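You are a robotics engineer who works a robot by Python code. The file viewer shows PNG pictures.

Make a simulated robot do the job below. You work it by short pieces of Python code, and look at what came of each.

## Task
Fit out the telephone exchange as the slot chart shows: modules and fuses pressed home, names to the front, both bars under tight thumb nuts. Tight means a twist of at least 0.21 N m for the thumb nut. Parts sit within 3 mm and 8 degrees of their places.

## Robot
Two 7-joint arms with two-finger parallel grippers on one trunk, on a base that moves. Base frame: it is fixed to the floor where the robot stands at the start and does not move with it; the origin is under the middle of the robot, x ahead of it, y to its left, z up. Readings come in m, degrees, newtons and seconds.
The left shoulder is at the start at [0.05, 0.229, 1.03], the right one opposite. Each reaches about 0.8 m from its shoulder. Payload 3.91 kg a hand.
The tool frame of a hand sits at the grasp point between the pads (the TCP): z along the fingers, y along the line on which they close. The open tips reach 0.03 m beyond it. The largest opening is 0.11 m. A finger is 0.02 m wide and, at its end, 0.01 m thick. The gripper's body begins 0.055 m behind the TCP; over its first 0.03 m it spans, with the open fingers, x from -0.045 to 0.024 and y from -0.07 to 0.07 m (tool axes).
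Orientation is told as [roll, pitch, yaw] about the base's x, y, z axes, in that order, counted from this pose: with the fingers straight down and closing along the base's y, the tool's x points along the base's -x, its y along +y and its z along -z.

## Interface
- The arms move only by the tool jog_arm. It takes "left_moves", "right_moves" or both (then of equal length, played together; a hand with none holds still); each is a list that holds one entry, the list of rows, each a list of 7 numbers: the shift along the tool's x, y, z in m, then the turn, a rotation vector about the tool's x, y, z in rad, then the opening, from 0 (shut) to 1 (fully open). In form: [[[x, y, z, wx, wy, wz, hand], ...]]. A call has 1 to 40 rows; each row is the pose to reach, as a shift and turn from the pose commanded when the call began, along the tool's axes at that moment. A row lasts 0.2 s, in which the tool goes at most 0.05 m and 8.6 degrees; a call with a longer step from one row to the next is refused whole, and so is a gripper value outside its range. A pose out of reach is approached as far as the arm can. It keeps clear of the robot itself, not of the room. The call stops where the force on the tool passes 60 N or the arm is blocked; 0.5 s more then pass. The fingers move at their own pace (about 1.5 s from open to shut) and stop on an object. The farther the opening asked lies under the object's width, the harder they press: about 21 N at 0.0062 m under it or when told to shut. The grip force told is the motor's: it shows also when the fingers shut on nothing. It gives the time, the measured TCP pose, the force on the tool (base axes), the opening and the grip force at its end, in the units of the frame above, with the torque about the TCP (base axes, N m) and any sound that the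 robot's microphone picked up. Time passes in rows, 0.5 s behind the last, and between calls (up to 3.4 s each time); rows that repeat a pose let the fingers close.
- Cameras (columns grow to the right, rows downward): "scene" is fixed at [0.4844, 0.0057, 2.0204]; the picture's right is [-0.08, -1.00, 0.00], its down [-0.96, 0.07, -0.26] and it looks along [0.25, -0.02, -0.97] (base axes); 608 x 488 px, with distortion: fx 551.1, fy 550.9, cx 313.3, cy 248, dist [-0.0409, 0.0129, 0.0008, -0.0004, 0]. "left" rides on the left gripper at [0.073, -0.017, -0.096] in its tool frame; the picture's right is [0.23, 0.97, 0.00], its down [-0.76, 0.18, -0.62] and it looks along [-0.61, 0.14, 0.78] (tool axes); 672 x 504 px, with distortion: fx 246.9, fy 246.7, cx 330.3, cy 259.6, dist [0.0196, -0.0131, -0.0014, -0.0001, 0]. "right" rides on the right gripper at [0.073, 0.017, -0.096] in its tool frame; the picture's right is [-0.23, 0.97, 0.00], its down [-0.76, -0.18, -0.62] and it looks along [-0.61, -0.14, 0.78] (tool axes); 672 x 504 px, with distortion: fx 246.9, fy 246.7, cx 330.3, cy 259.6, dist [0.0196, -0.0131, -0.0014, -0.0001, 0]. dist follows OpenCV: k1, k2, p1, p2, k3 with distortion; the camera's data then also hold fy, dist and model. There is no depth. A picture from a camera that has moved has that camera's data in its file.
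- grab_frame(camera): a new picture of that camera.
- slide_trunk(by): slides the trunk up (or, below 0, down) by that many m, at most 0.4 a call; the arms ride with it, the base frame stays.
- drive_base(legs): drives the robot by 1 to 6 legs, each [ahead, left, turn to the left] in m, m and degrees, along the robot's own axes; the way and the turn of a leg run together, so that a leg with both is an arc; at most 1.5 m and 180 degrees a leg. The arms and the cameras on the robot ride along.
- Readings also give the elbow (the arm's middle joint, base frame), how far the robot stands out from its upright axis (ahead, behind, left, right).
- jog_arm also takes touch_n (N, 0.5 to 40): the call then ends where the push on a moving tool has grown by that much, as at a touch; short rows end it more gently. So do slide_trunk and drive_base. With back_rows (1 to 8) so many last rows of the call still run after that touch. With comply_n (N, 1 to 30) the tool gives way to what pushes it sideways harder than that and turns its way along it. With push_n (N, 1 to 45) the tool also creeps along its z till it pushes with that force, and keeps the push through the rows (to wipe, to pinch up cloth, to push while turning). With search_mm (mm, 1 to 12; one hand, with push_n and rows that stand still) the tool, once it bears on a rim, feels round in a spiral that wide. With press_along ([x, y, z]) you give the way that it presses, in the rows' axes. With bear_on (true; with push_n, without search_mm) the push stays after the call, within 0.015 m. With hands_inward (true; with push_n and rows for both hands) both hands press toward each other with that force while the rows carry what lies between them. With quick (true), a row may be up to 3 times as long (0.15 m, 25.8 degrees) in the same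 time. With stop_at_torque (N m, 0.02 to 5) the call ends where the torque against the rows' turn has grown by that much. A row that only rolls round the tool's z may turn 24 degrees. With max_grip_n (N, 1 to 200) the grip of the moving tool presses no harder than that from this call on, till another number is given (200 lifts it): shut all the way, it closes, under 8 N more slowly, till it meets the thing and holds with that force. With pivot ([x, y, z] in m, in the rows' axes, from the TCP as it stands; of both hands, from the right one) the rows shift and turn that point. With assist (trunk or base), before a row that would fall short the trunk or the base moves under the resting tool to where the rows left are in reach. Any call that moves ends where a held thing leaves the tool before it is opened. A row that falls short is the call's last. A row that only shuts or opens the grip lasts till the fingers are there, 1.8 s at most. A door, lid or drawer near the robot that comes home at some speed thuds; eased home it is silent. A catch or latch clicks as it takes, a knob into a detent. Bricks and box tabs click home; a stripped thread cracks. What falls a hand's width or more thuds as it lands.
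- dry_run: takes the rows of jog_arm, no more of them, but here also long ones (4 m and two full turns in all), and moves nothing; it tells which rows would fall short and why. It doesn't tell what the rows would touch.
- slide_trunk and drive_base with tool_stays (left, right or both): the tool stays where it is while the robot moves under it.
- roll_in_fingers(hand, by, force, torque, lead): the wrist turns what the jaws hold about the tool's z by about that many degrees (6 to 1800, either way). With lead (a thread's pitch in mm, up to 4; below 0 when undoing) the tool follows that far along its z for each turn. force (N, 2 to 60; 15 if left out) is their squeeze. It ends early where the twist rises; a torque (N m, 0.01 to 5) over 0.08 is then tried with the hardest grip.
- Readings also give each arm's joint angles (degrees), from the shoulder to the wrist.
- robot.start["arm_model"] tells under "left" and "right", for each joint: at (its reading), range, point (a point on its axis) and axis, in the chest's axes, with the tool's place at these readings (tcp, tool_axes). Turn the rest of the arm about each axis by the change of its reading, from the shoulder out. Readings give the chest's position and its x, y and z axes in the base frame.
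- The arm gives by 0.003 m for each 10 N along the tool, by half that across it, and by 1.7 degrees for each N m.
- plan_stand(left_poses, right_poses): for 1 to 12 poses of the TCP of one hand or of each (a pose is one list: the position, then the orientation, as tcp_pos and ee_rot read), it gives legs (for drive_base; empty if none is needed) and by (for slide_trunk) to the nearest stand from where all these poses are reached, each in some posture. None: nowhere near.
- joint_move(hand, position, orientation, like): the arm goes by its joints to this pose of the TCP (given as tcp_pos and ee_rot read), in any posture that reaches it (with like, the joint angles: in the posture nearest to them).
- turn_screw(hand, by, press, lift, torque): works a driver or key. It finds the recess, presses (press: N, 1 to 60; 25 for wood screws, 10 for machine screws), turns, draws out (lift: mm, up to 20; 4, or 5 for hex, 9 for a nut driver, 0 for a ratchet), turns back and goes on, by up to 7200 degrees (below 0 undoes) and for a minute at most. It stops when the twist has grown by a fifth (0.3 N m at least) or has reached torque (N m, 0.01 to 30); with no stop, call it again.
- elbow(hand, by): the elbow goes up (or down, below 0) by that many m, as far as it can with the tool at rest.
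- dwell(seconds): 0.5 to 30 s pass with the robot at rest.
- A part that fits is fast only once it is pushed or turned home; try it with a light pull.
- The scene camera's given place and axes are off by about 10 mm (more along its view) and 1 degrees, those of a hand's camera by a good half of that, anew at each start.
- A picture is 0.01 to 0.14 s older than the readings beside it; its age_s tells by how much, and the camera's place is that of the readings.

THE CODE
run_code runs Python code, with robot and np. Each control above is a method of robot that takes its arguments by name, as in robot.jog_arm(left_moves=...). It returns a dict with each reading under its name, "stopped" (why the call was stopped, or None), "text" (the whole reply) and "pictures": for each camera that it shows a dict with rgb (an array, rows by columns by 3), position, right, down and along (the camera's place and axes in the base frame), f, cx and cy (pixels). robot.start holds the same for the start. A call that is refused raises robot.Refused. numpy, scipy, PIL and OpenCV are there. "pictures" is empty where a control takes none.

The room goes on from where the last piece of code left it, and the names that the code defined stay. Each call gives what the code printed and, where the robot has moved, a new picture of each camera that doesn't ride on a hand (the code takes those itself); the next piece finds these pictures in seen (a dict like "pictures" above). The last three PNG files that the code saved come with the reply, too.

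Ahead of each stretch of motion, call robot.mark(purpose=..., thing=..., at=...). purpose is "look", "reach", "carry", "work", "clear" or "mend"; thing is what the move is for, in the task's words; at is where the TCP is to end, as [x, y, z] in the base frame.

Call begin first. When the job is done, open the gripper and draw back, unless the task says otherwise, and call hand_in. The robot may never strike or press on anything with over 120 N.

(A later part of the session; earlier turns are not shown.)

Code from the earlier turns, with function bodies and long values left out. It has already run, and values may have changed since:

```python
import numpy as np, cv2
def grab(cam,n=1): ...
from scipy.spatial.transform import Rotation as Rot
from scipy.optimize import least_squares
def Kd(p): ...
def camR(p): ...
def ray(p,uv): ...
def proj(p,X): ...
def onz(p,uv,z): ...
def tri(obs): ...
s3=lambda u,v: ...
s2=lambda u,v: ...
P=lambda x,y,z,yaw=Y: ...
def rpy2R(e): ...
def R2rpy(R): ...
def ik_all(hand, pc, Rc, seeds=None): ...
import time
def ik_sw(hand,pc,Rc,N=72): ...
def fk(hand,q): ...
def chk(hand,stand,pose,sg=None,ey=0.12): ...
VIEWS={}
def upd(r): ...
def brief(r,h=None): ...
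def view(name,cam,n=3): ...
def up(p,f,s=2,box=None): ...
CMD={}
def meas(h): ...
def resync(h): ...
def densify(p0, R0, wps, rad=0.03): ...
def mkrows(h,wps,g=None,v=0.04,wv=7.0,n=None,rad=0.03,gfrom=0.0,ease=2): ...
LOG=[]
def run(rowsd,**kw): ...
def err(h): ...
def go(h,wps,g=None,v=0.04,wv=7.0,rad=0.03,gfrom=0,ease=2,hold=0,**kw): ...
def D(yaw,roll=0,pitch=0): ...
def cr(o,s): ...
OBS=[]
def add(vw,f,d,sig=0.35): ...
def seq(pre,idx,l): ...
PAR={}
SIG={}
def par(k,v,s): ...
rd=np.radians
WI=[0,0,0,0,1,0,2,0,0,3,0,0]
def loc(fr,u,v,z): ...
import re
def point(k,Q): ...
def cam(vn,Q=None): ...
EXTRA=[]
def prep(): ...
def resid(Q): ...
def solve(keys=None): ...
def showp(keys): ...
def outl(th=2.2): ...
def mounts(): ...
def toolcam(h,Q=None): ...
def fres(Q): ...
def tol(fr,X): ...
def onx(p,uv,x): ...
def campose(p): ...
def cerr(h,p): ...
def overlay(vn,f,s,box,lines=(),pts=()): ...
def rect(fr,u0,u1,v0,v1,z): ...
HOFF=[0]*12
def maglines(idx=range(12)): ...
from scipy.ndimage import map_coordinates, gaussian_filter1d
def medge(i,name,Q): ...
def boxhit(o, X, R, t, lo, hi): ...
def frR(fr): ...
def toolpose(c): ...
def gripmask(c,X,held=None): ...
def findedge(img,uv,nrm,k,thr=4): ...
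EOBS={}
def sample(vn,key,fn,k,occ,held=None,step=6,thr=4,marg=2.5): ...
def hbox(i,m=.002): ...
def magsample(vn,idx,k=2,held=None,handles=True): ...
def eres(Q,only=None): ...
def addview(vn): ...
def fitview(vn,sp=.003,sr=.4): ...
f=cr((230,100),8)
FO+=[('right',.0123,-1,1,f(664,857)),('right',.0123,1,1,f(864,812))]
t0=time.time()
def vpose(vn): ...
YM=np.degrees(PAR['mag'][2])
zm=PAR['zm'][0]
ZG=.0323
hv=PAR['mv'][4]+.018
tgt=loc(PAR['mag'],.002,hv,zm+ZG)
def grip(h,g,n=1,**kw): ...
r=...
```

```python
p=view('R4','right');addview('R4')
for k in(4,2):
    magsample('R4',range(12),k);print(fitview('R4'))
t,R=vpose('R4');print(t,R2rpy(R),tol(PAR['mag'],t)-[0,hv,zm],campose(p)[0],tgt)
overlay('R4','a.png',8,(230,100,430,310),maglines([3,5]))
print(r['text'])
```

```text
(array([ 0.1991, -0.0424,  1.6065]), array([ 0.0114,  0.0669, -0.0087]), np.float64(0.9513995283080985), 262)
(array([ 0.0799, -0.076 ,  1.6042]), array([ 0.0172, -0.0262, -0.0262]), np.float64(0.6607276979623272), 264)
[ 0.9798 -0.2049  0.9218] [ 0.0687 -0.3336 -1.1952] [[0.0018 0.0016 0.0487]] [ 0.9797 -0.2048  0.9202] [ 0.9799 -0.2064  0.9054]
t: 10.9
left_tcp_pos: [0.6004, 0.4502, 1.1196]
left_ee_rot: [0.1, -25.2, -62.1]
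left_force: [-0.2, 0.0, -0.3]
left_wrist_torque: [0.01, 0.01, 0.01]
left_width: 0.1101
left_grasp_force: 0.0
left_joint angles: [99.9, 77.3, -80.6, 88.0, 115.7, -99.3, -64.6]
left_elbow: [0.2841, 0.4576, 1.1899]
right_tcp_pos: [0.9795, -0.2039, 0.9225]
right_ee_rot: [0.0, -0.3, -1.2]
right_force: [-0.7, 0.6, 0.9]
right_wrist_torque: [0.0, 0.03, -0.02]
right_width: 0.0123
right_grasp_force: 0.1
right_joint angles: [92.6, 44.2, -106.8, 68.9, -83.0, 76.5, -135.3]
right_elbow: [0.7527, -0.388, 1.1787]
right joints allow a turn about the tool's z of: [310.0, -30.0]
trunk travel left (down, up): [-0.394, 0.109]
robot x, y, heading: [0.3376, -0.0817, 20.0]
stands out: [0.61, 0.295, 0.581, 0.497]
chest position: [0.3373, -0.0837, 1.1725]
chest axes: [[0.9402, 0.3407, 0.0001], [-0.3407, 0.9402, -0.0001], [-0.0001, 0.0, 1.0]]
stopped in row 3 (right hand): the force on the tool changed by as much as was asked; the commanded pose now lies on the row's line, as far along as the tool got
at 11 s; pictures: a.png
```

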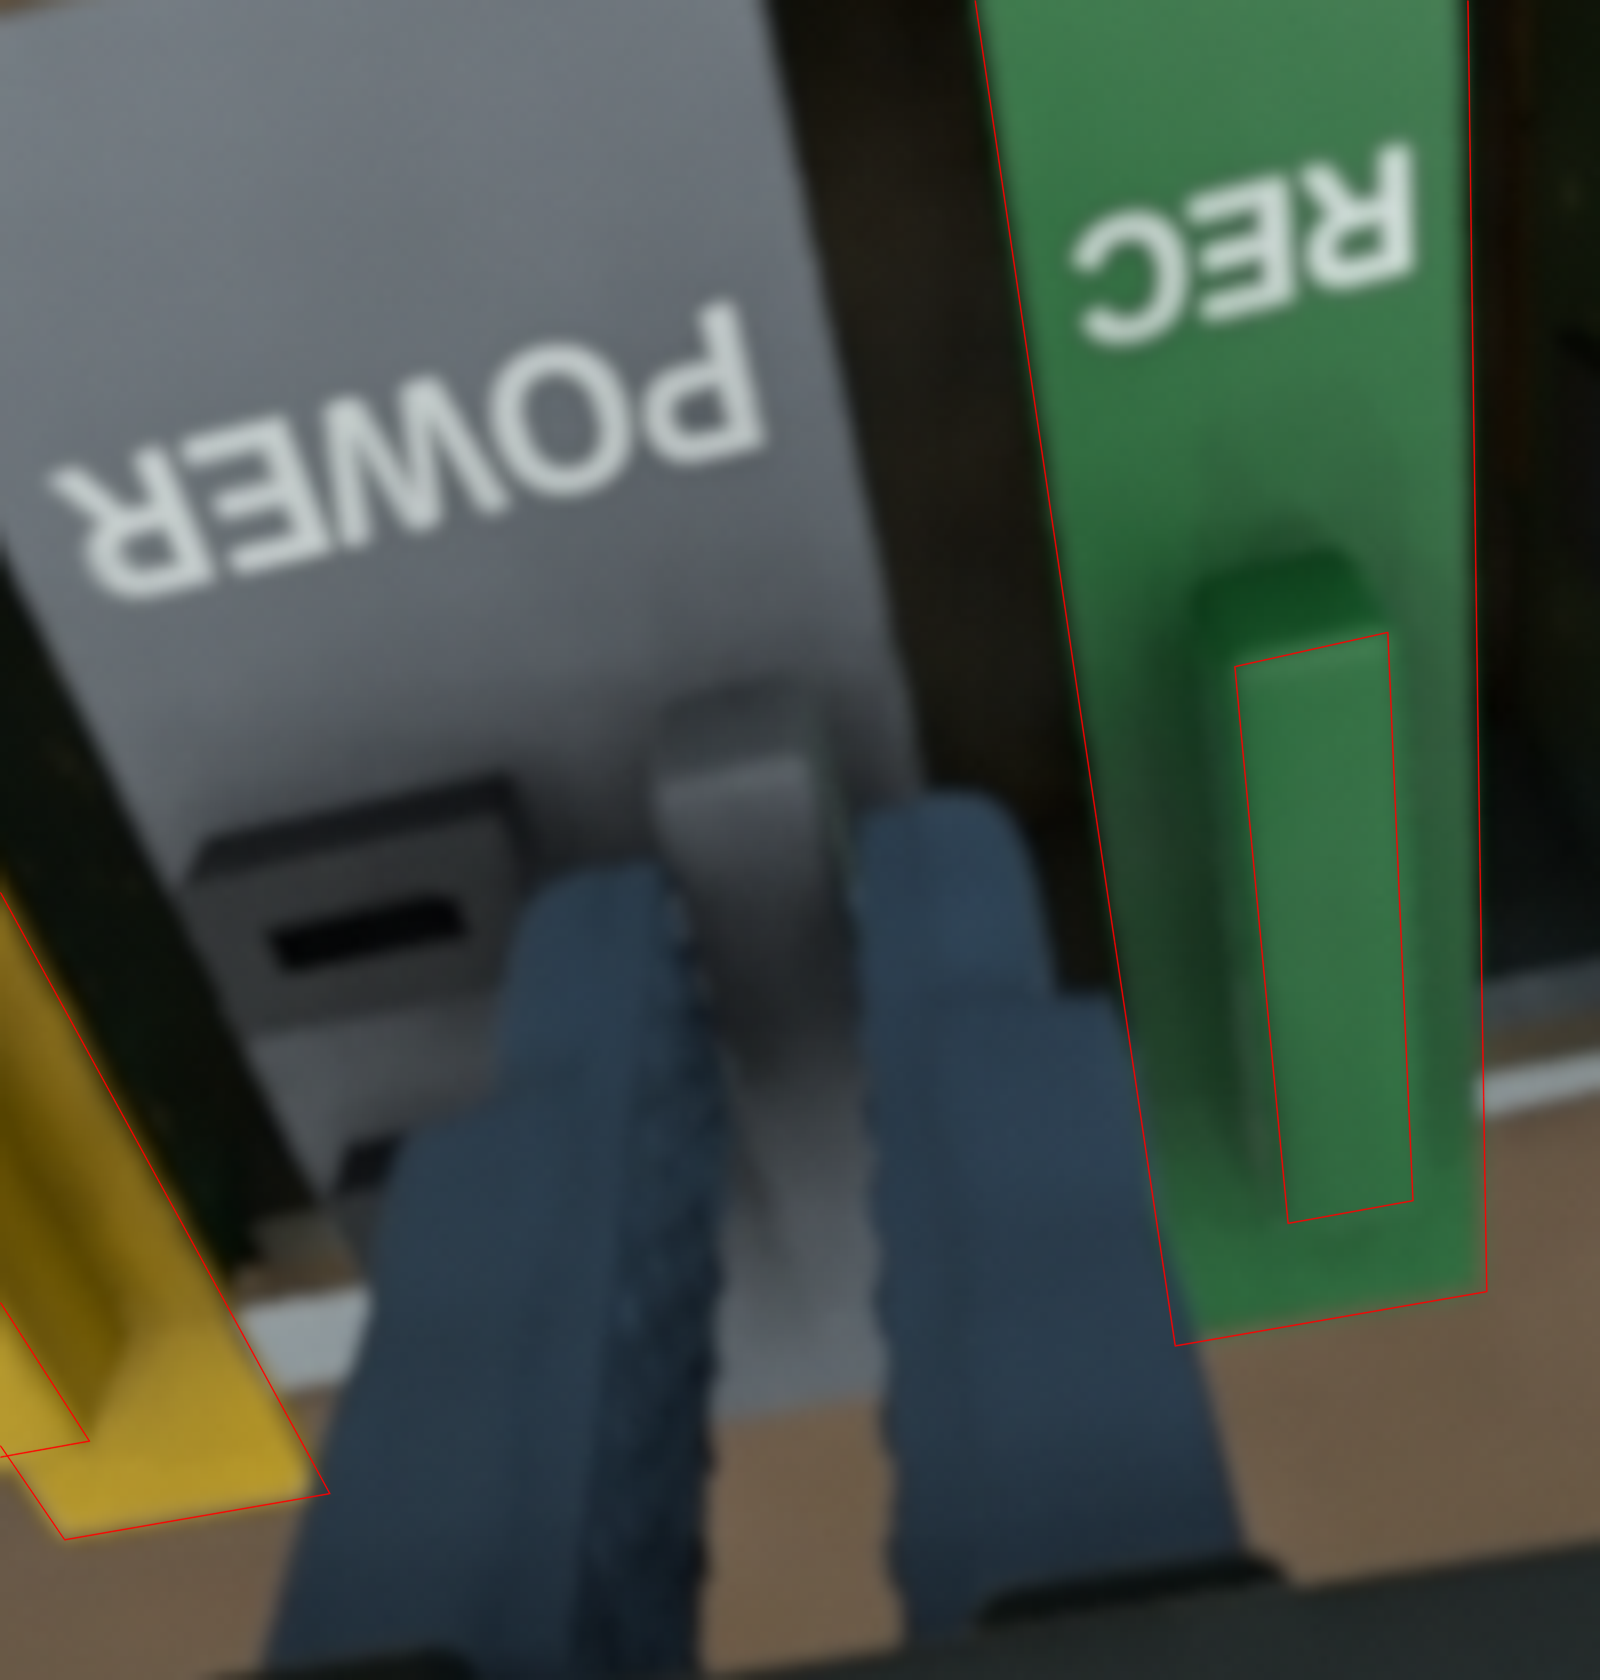

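```python
CMD['right']=(np.array([0.9796,-0.2052,0.9215]),D(-1.10,-0.107,-0.215))
robot.mark(purpose='reach',thing='POWER module',at=tgt.tolist())
p0,R0_=CMD['right'];Rt=D(YM);rv=Rot.from_matrix(R0_.T@Rt).as_rotvec()
def row(h,p,R,g):
    p0,R0=CMD[h];return [float(x) for x in (*(R0.T@(np.array(p)-p0)),*Rot.from_matrix(R0.T@R).as_rotvec(),g)]
g=.0155/.11
rows=[row('right',[tgt[0],tgt[1]+.0003,z],Rt,g) for z in(.9225,.9225,.918,.9135,.909)]+[row('right',tgt,Rt,g)]
r=run({'right':rows},touch_n=5);brief(r,'right');print(err('right'))
p=view('R5','right');addview('R5')
for k in(4,2):
    magsample('R5',[i for i in range(12) if i!=4],k);print(fitview('R5'))
t,R=vpose('R5');print(t,R2rpy(R),tol(PAR['mag'],t)-[0,hv,zm],tgt)
overlay('R5','a.png',8,(230,100,430,310),maglines([3,5]))
```

```text
t=12.4 stop=None
 right: p=[0.9786, -0.2061, 0.906] e=[0.1, 0.2, -1.2] F=[-0.4, 0.0, 0.4] T=[0.0, 0.04, 0.01] w=0.0153 g=0.0 q=[90.6, 43.9, -106.8, 67.8, -83.0, 75.1, -135.9]
(array([-1.32,  0.34,  0.55]), array([ 0.1 ,  0.2 , -0.11]))
(array([0.9117, 0.2171, 0.8103]), array([ 0.1691, -0.0434, -0.0166]), np.float64(0.7732765095309401), 186)
(array([0.9355, 0.2626, 0.792 ]), array([ 0.1576, -0.0054, -0.0274]), np.float64(0.8305247704626271), 185)
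[ 0.9792 -0.2065  0.9049] [ 0.1024  0.2022 -1.22  ] [[ 0.0013 -0.0001  0.0318]] [ 0.9799 -0.2064  0.9054]
at 12 s; pictures: scene, a.png
```

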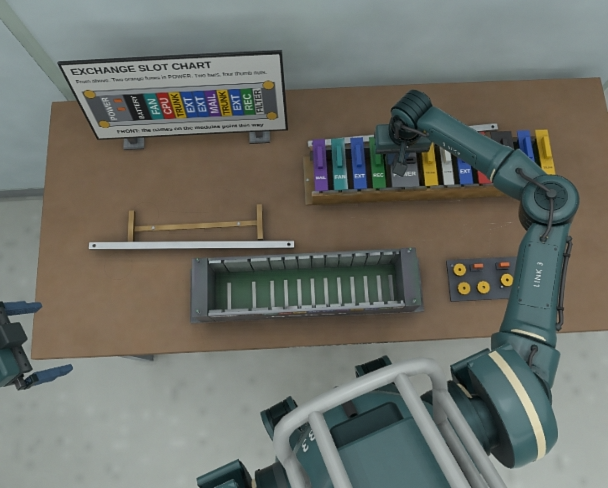

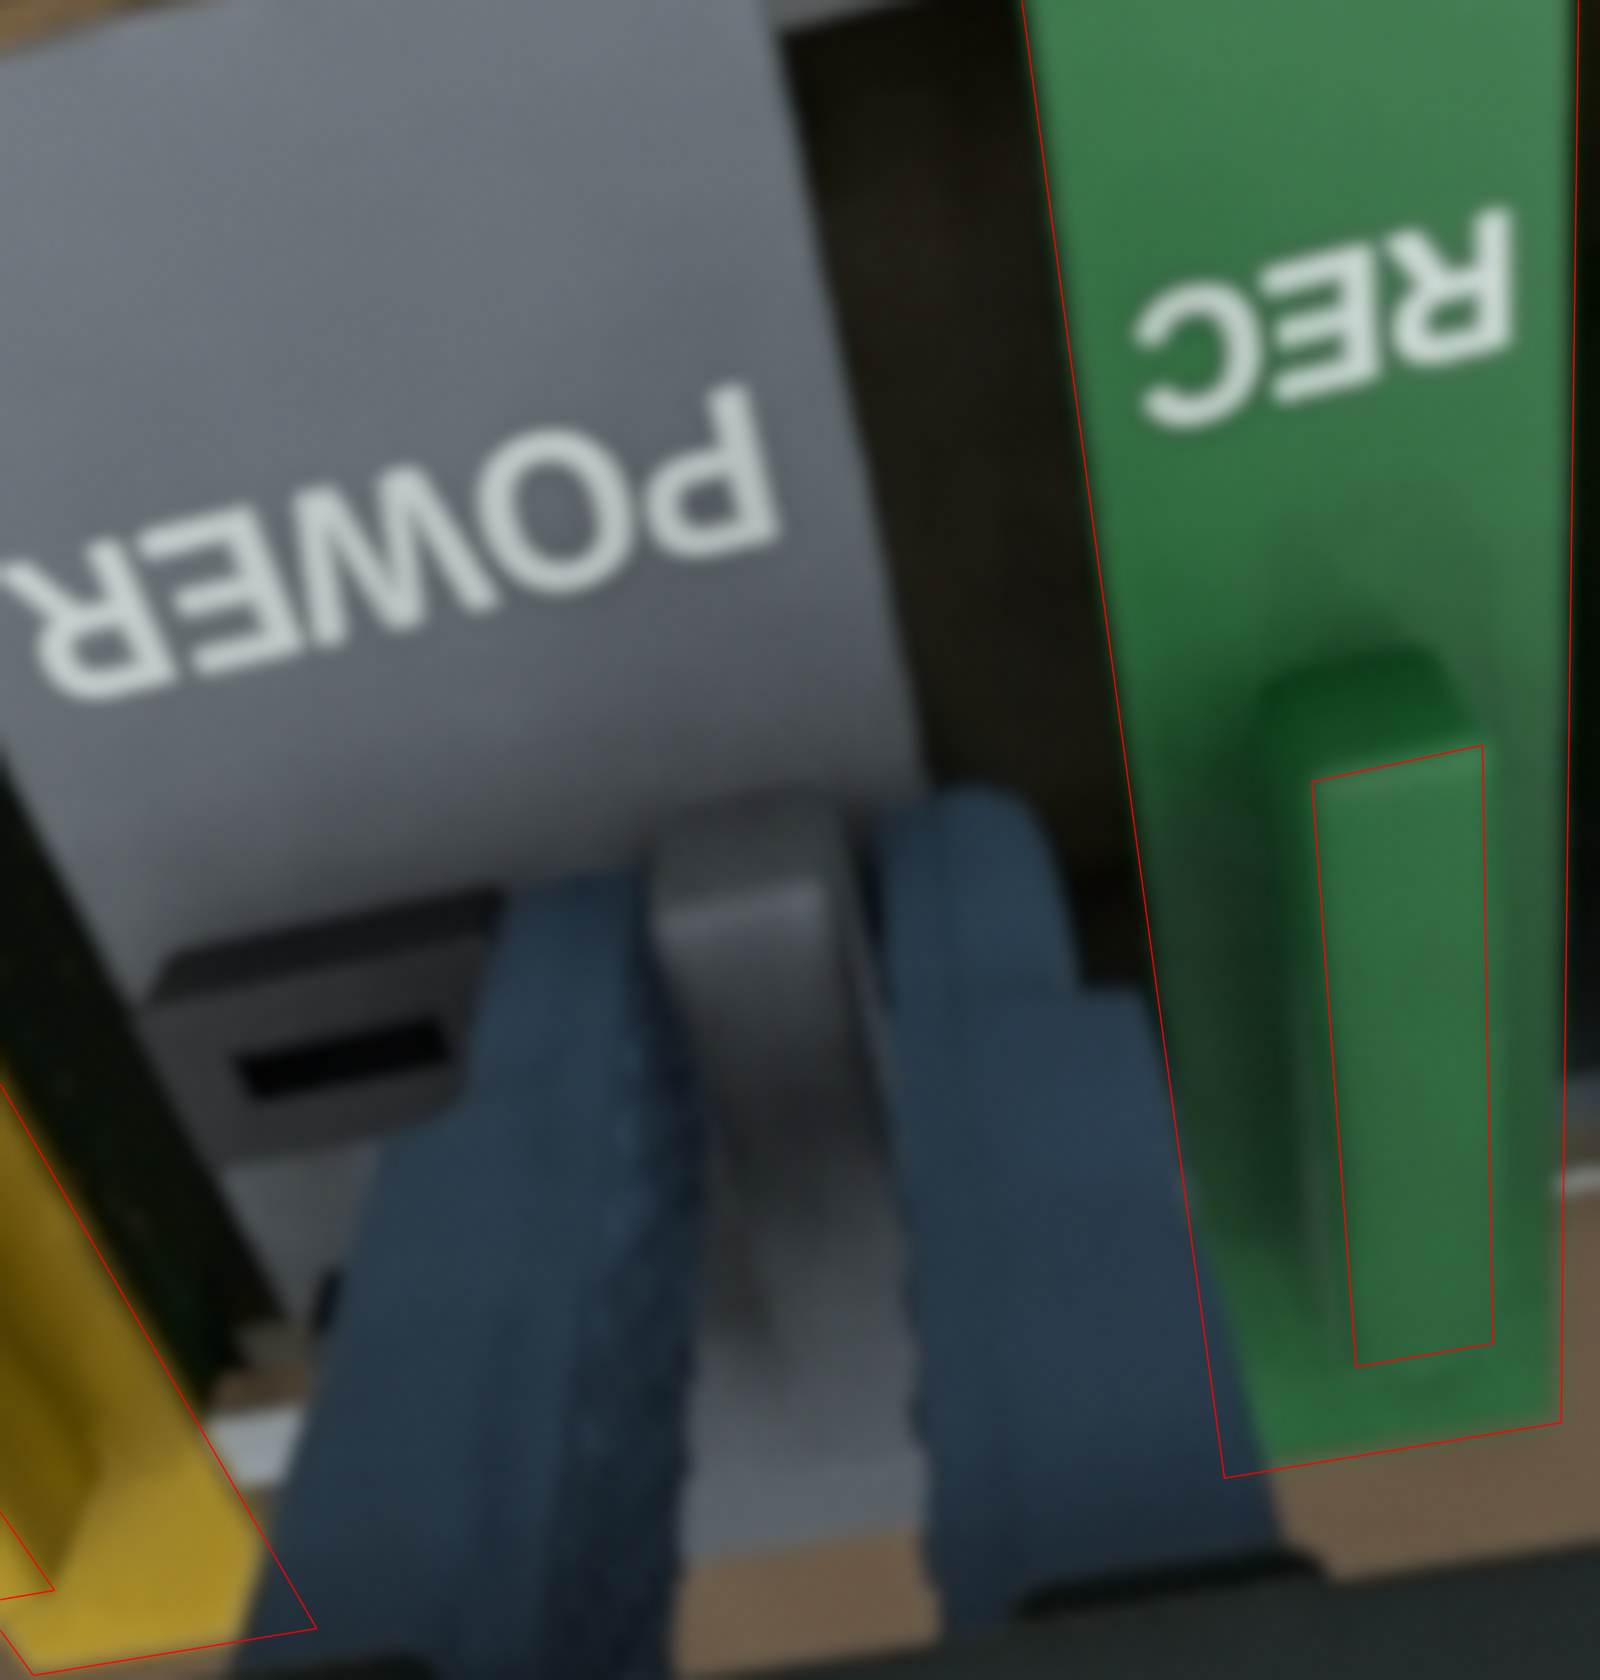

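```python
SL=np.array([173,117,76,45,15,-15,-45,-75,-105,-135,-165,-192])/1000
MV=np.array([0,43,86,128,186,244,283,322,364,416,468,510])/1000
r=grip('right',0.0)
p=view('R6','right')
YR=np.degrees(PAR['rack'][2])
over=loc(PAR['rack'],.002,SL[0]+.018,1.03)
robot.mark(purpose='carry',thing='POWER module',at=loc(PAR['rack'],.002,SL[0]+.018,.912).tolist())
p0=CMD['right'][0]
wps=[(np.r_[p0[:2],1.045],D(YM)),(np.r_[over[:2]+[.02,-.02],1.045],D(YR)),(over,D(YR))]
rows=mkrows('right',wps,v=.035,rad=[.055,.03],ease=4)
print(robot.dry_run(right_moves=[rows])['text'])
r=run({'right':rows});brief(r,'right');print(err('right'))
p=view('R7','right');view('L3','left');up(p,'a.png',2);up(VIEWS['L3'],'b.png',6,(200,120,420,330))
```

```text
t=12.9 stop=None
 right: p=[0.9786, -0.2058, 0.9061] e=[0.1, 0.1, -1.2] F=[0.4, 0.7, 2.7] T=[0.02, -0.03, 0.01] w=0.0113 g=20.6 q=[90.6, 43.8, -106.8, 67.8, -83.1, 75.1, -136.0]
every row is in reach
t=17.8 stop=None
 right: p=[0.7223, 0.2026, 1.0276] e=[0.1, -0.1, -1.1] F=[0.1, -0.5, -7.0] T=[0.12, -0.04, 0.01] w=0.0113 g=21.4 q=[101.5, -12.9, -97.9, 59.3, -75.1, 86.9, -87.9]
(array([ 0.38, -0.1 , -2.4 ]), array([ 0.1 , -0.1 , -0.04]))
at 18 s; pictures: scene, a.png, b.png
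```

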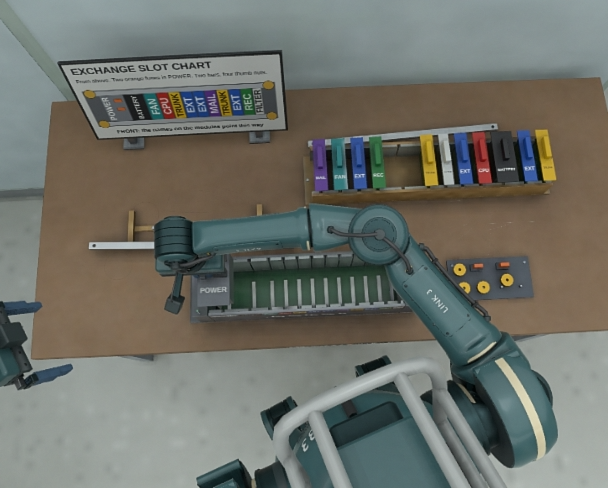

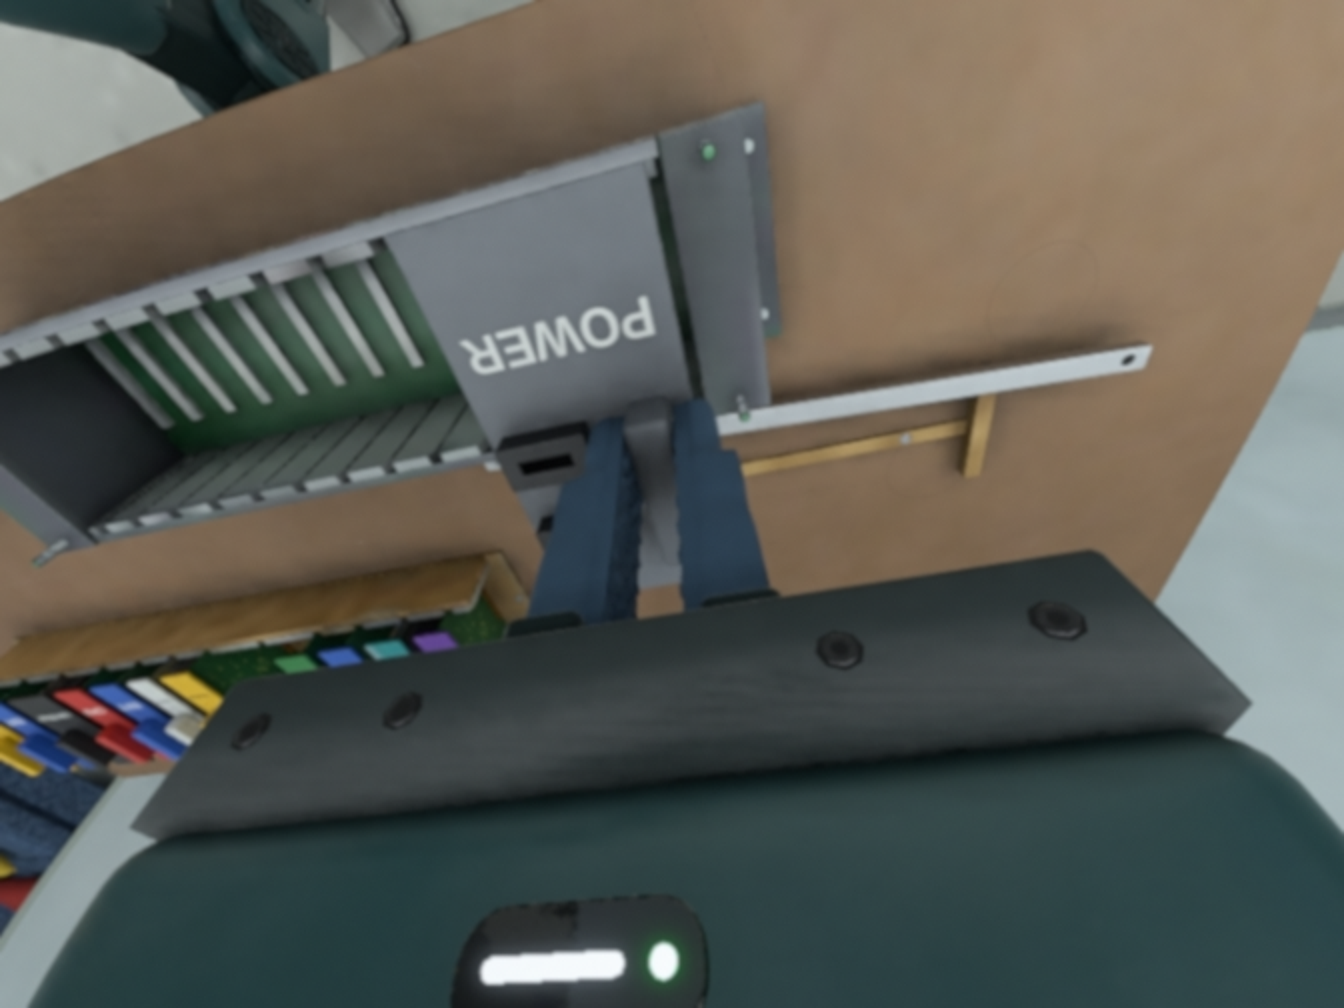

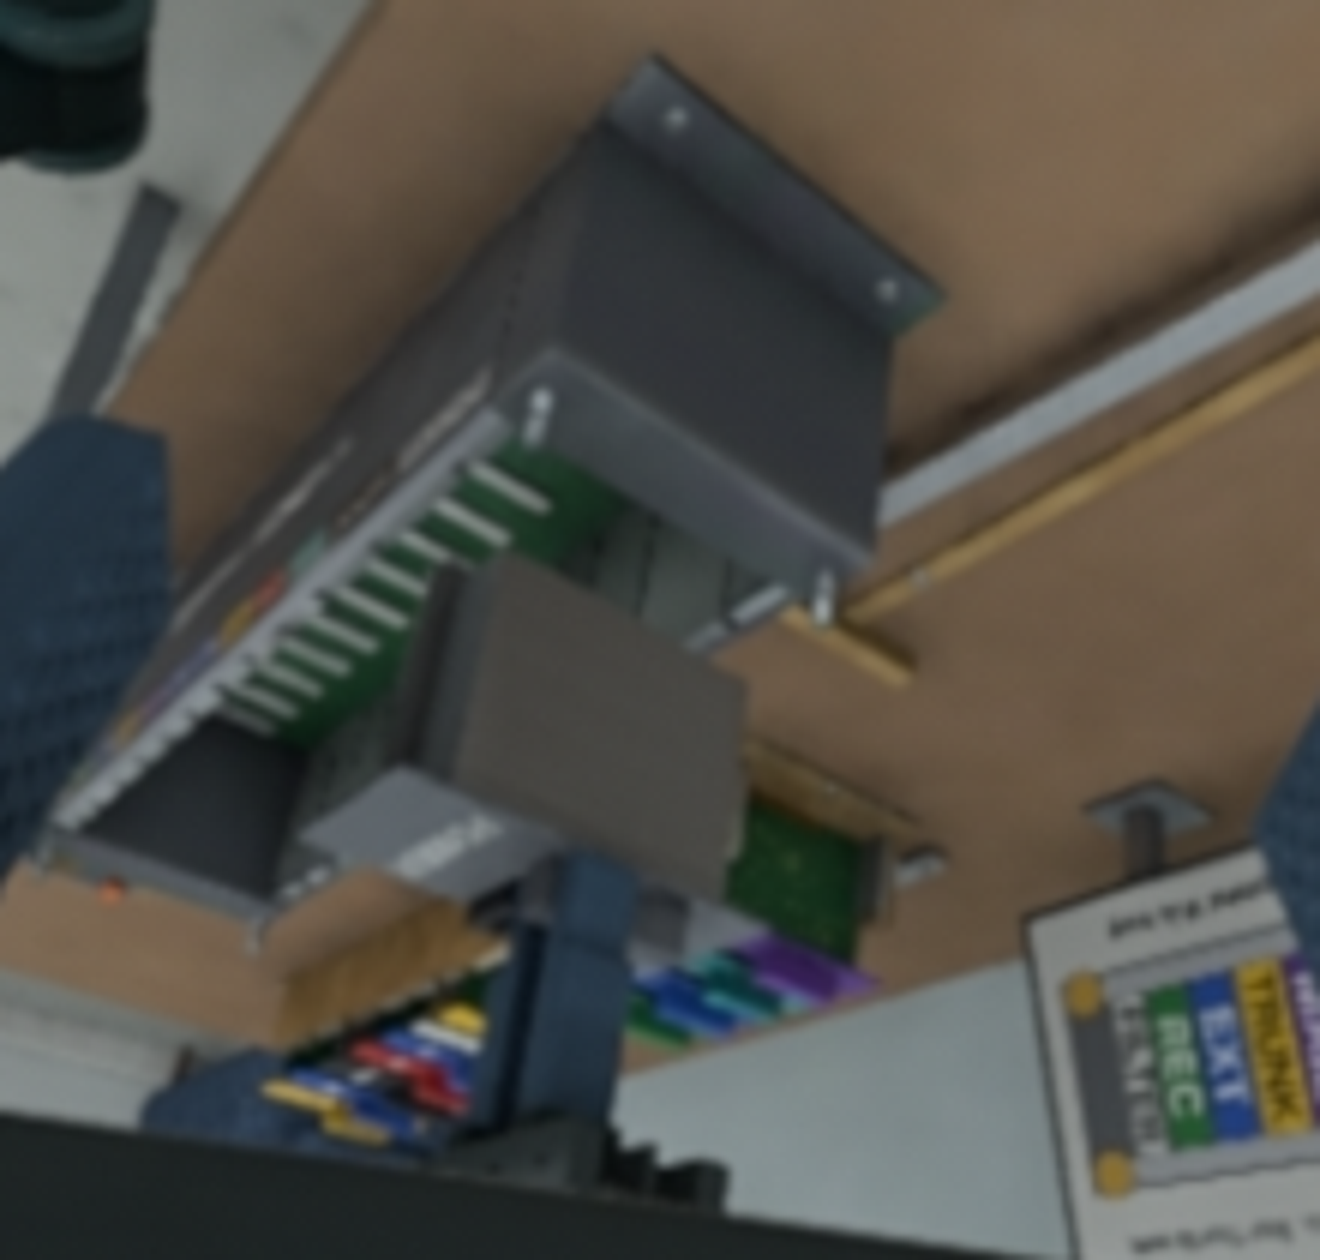

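```python
addview('R7');addview('R6')
names=[f'nf{i}' for i in range(1,13)]+[f'nb{i}' for i in range(1,13)]+['stFL','stBL','stBR']+[f'cb{i}' for i in range(1,13)]
overlay('R7','a.png',8,(0,90,230,300),pts=[point(k,PAR) for k in names]);overlay('R7','b.png',8,(180,40,410,250),pts=[point(k,PAR) for k in names])
up(VIEWS['R6'],'c.png',8,(180,40,410,250))
```

```text
at 18 s; pictures: a.png, b.png, c.png
```

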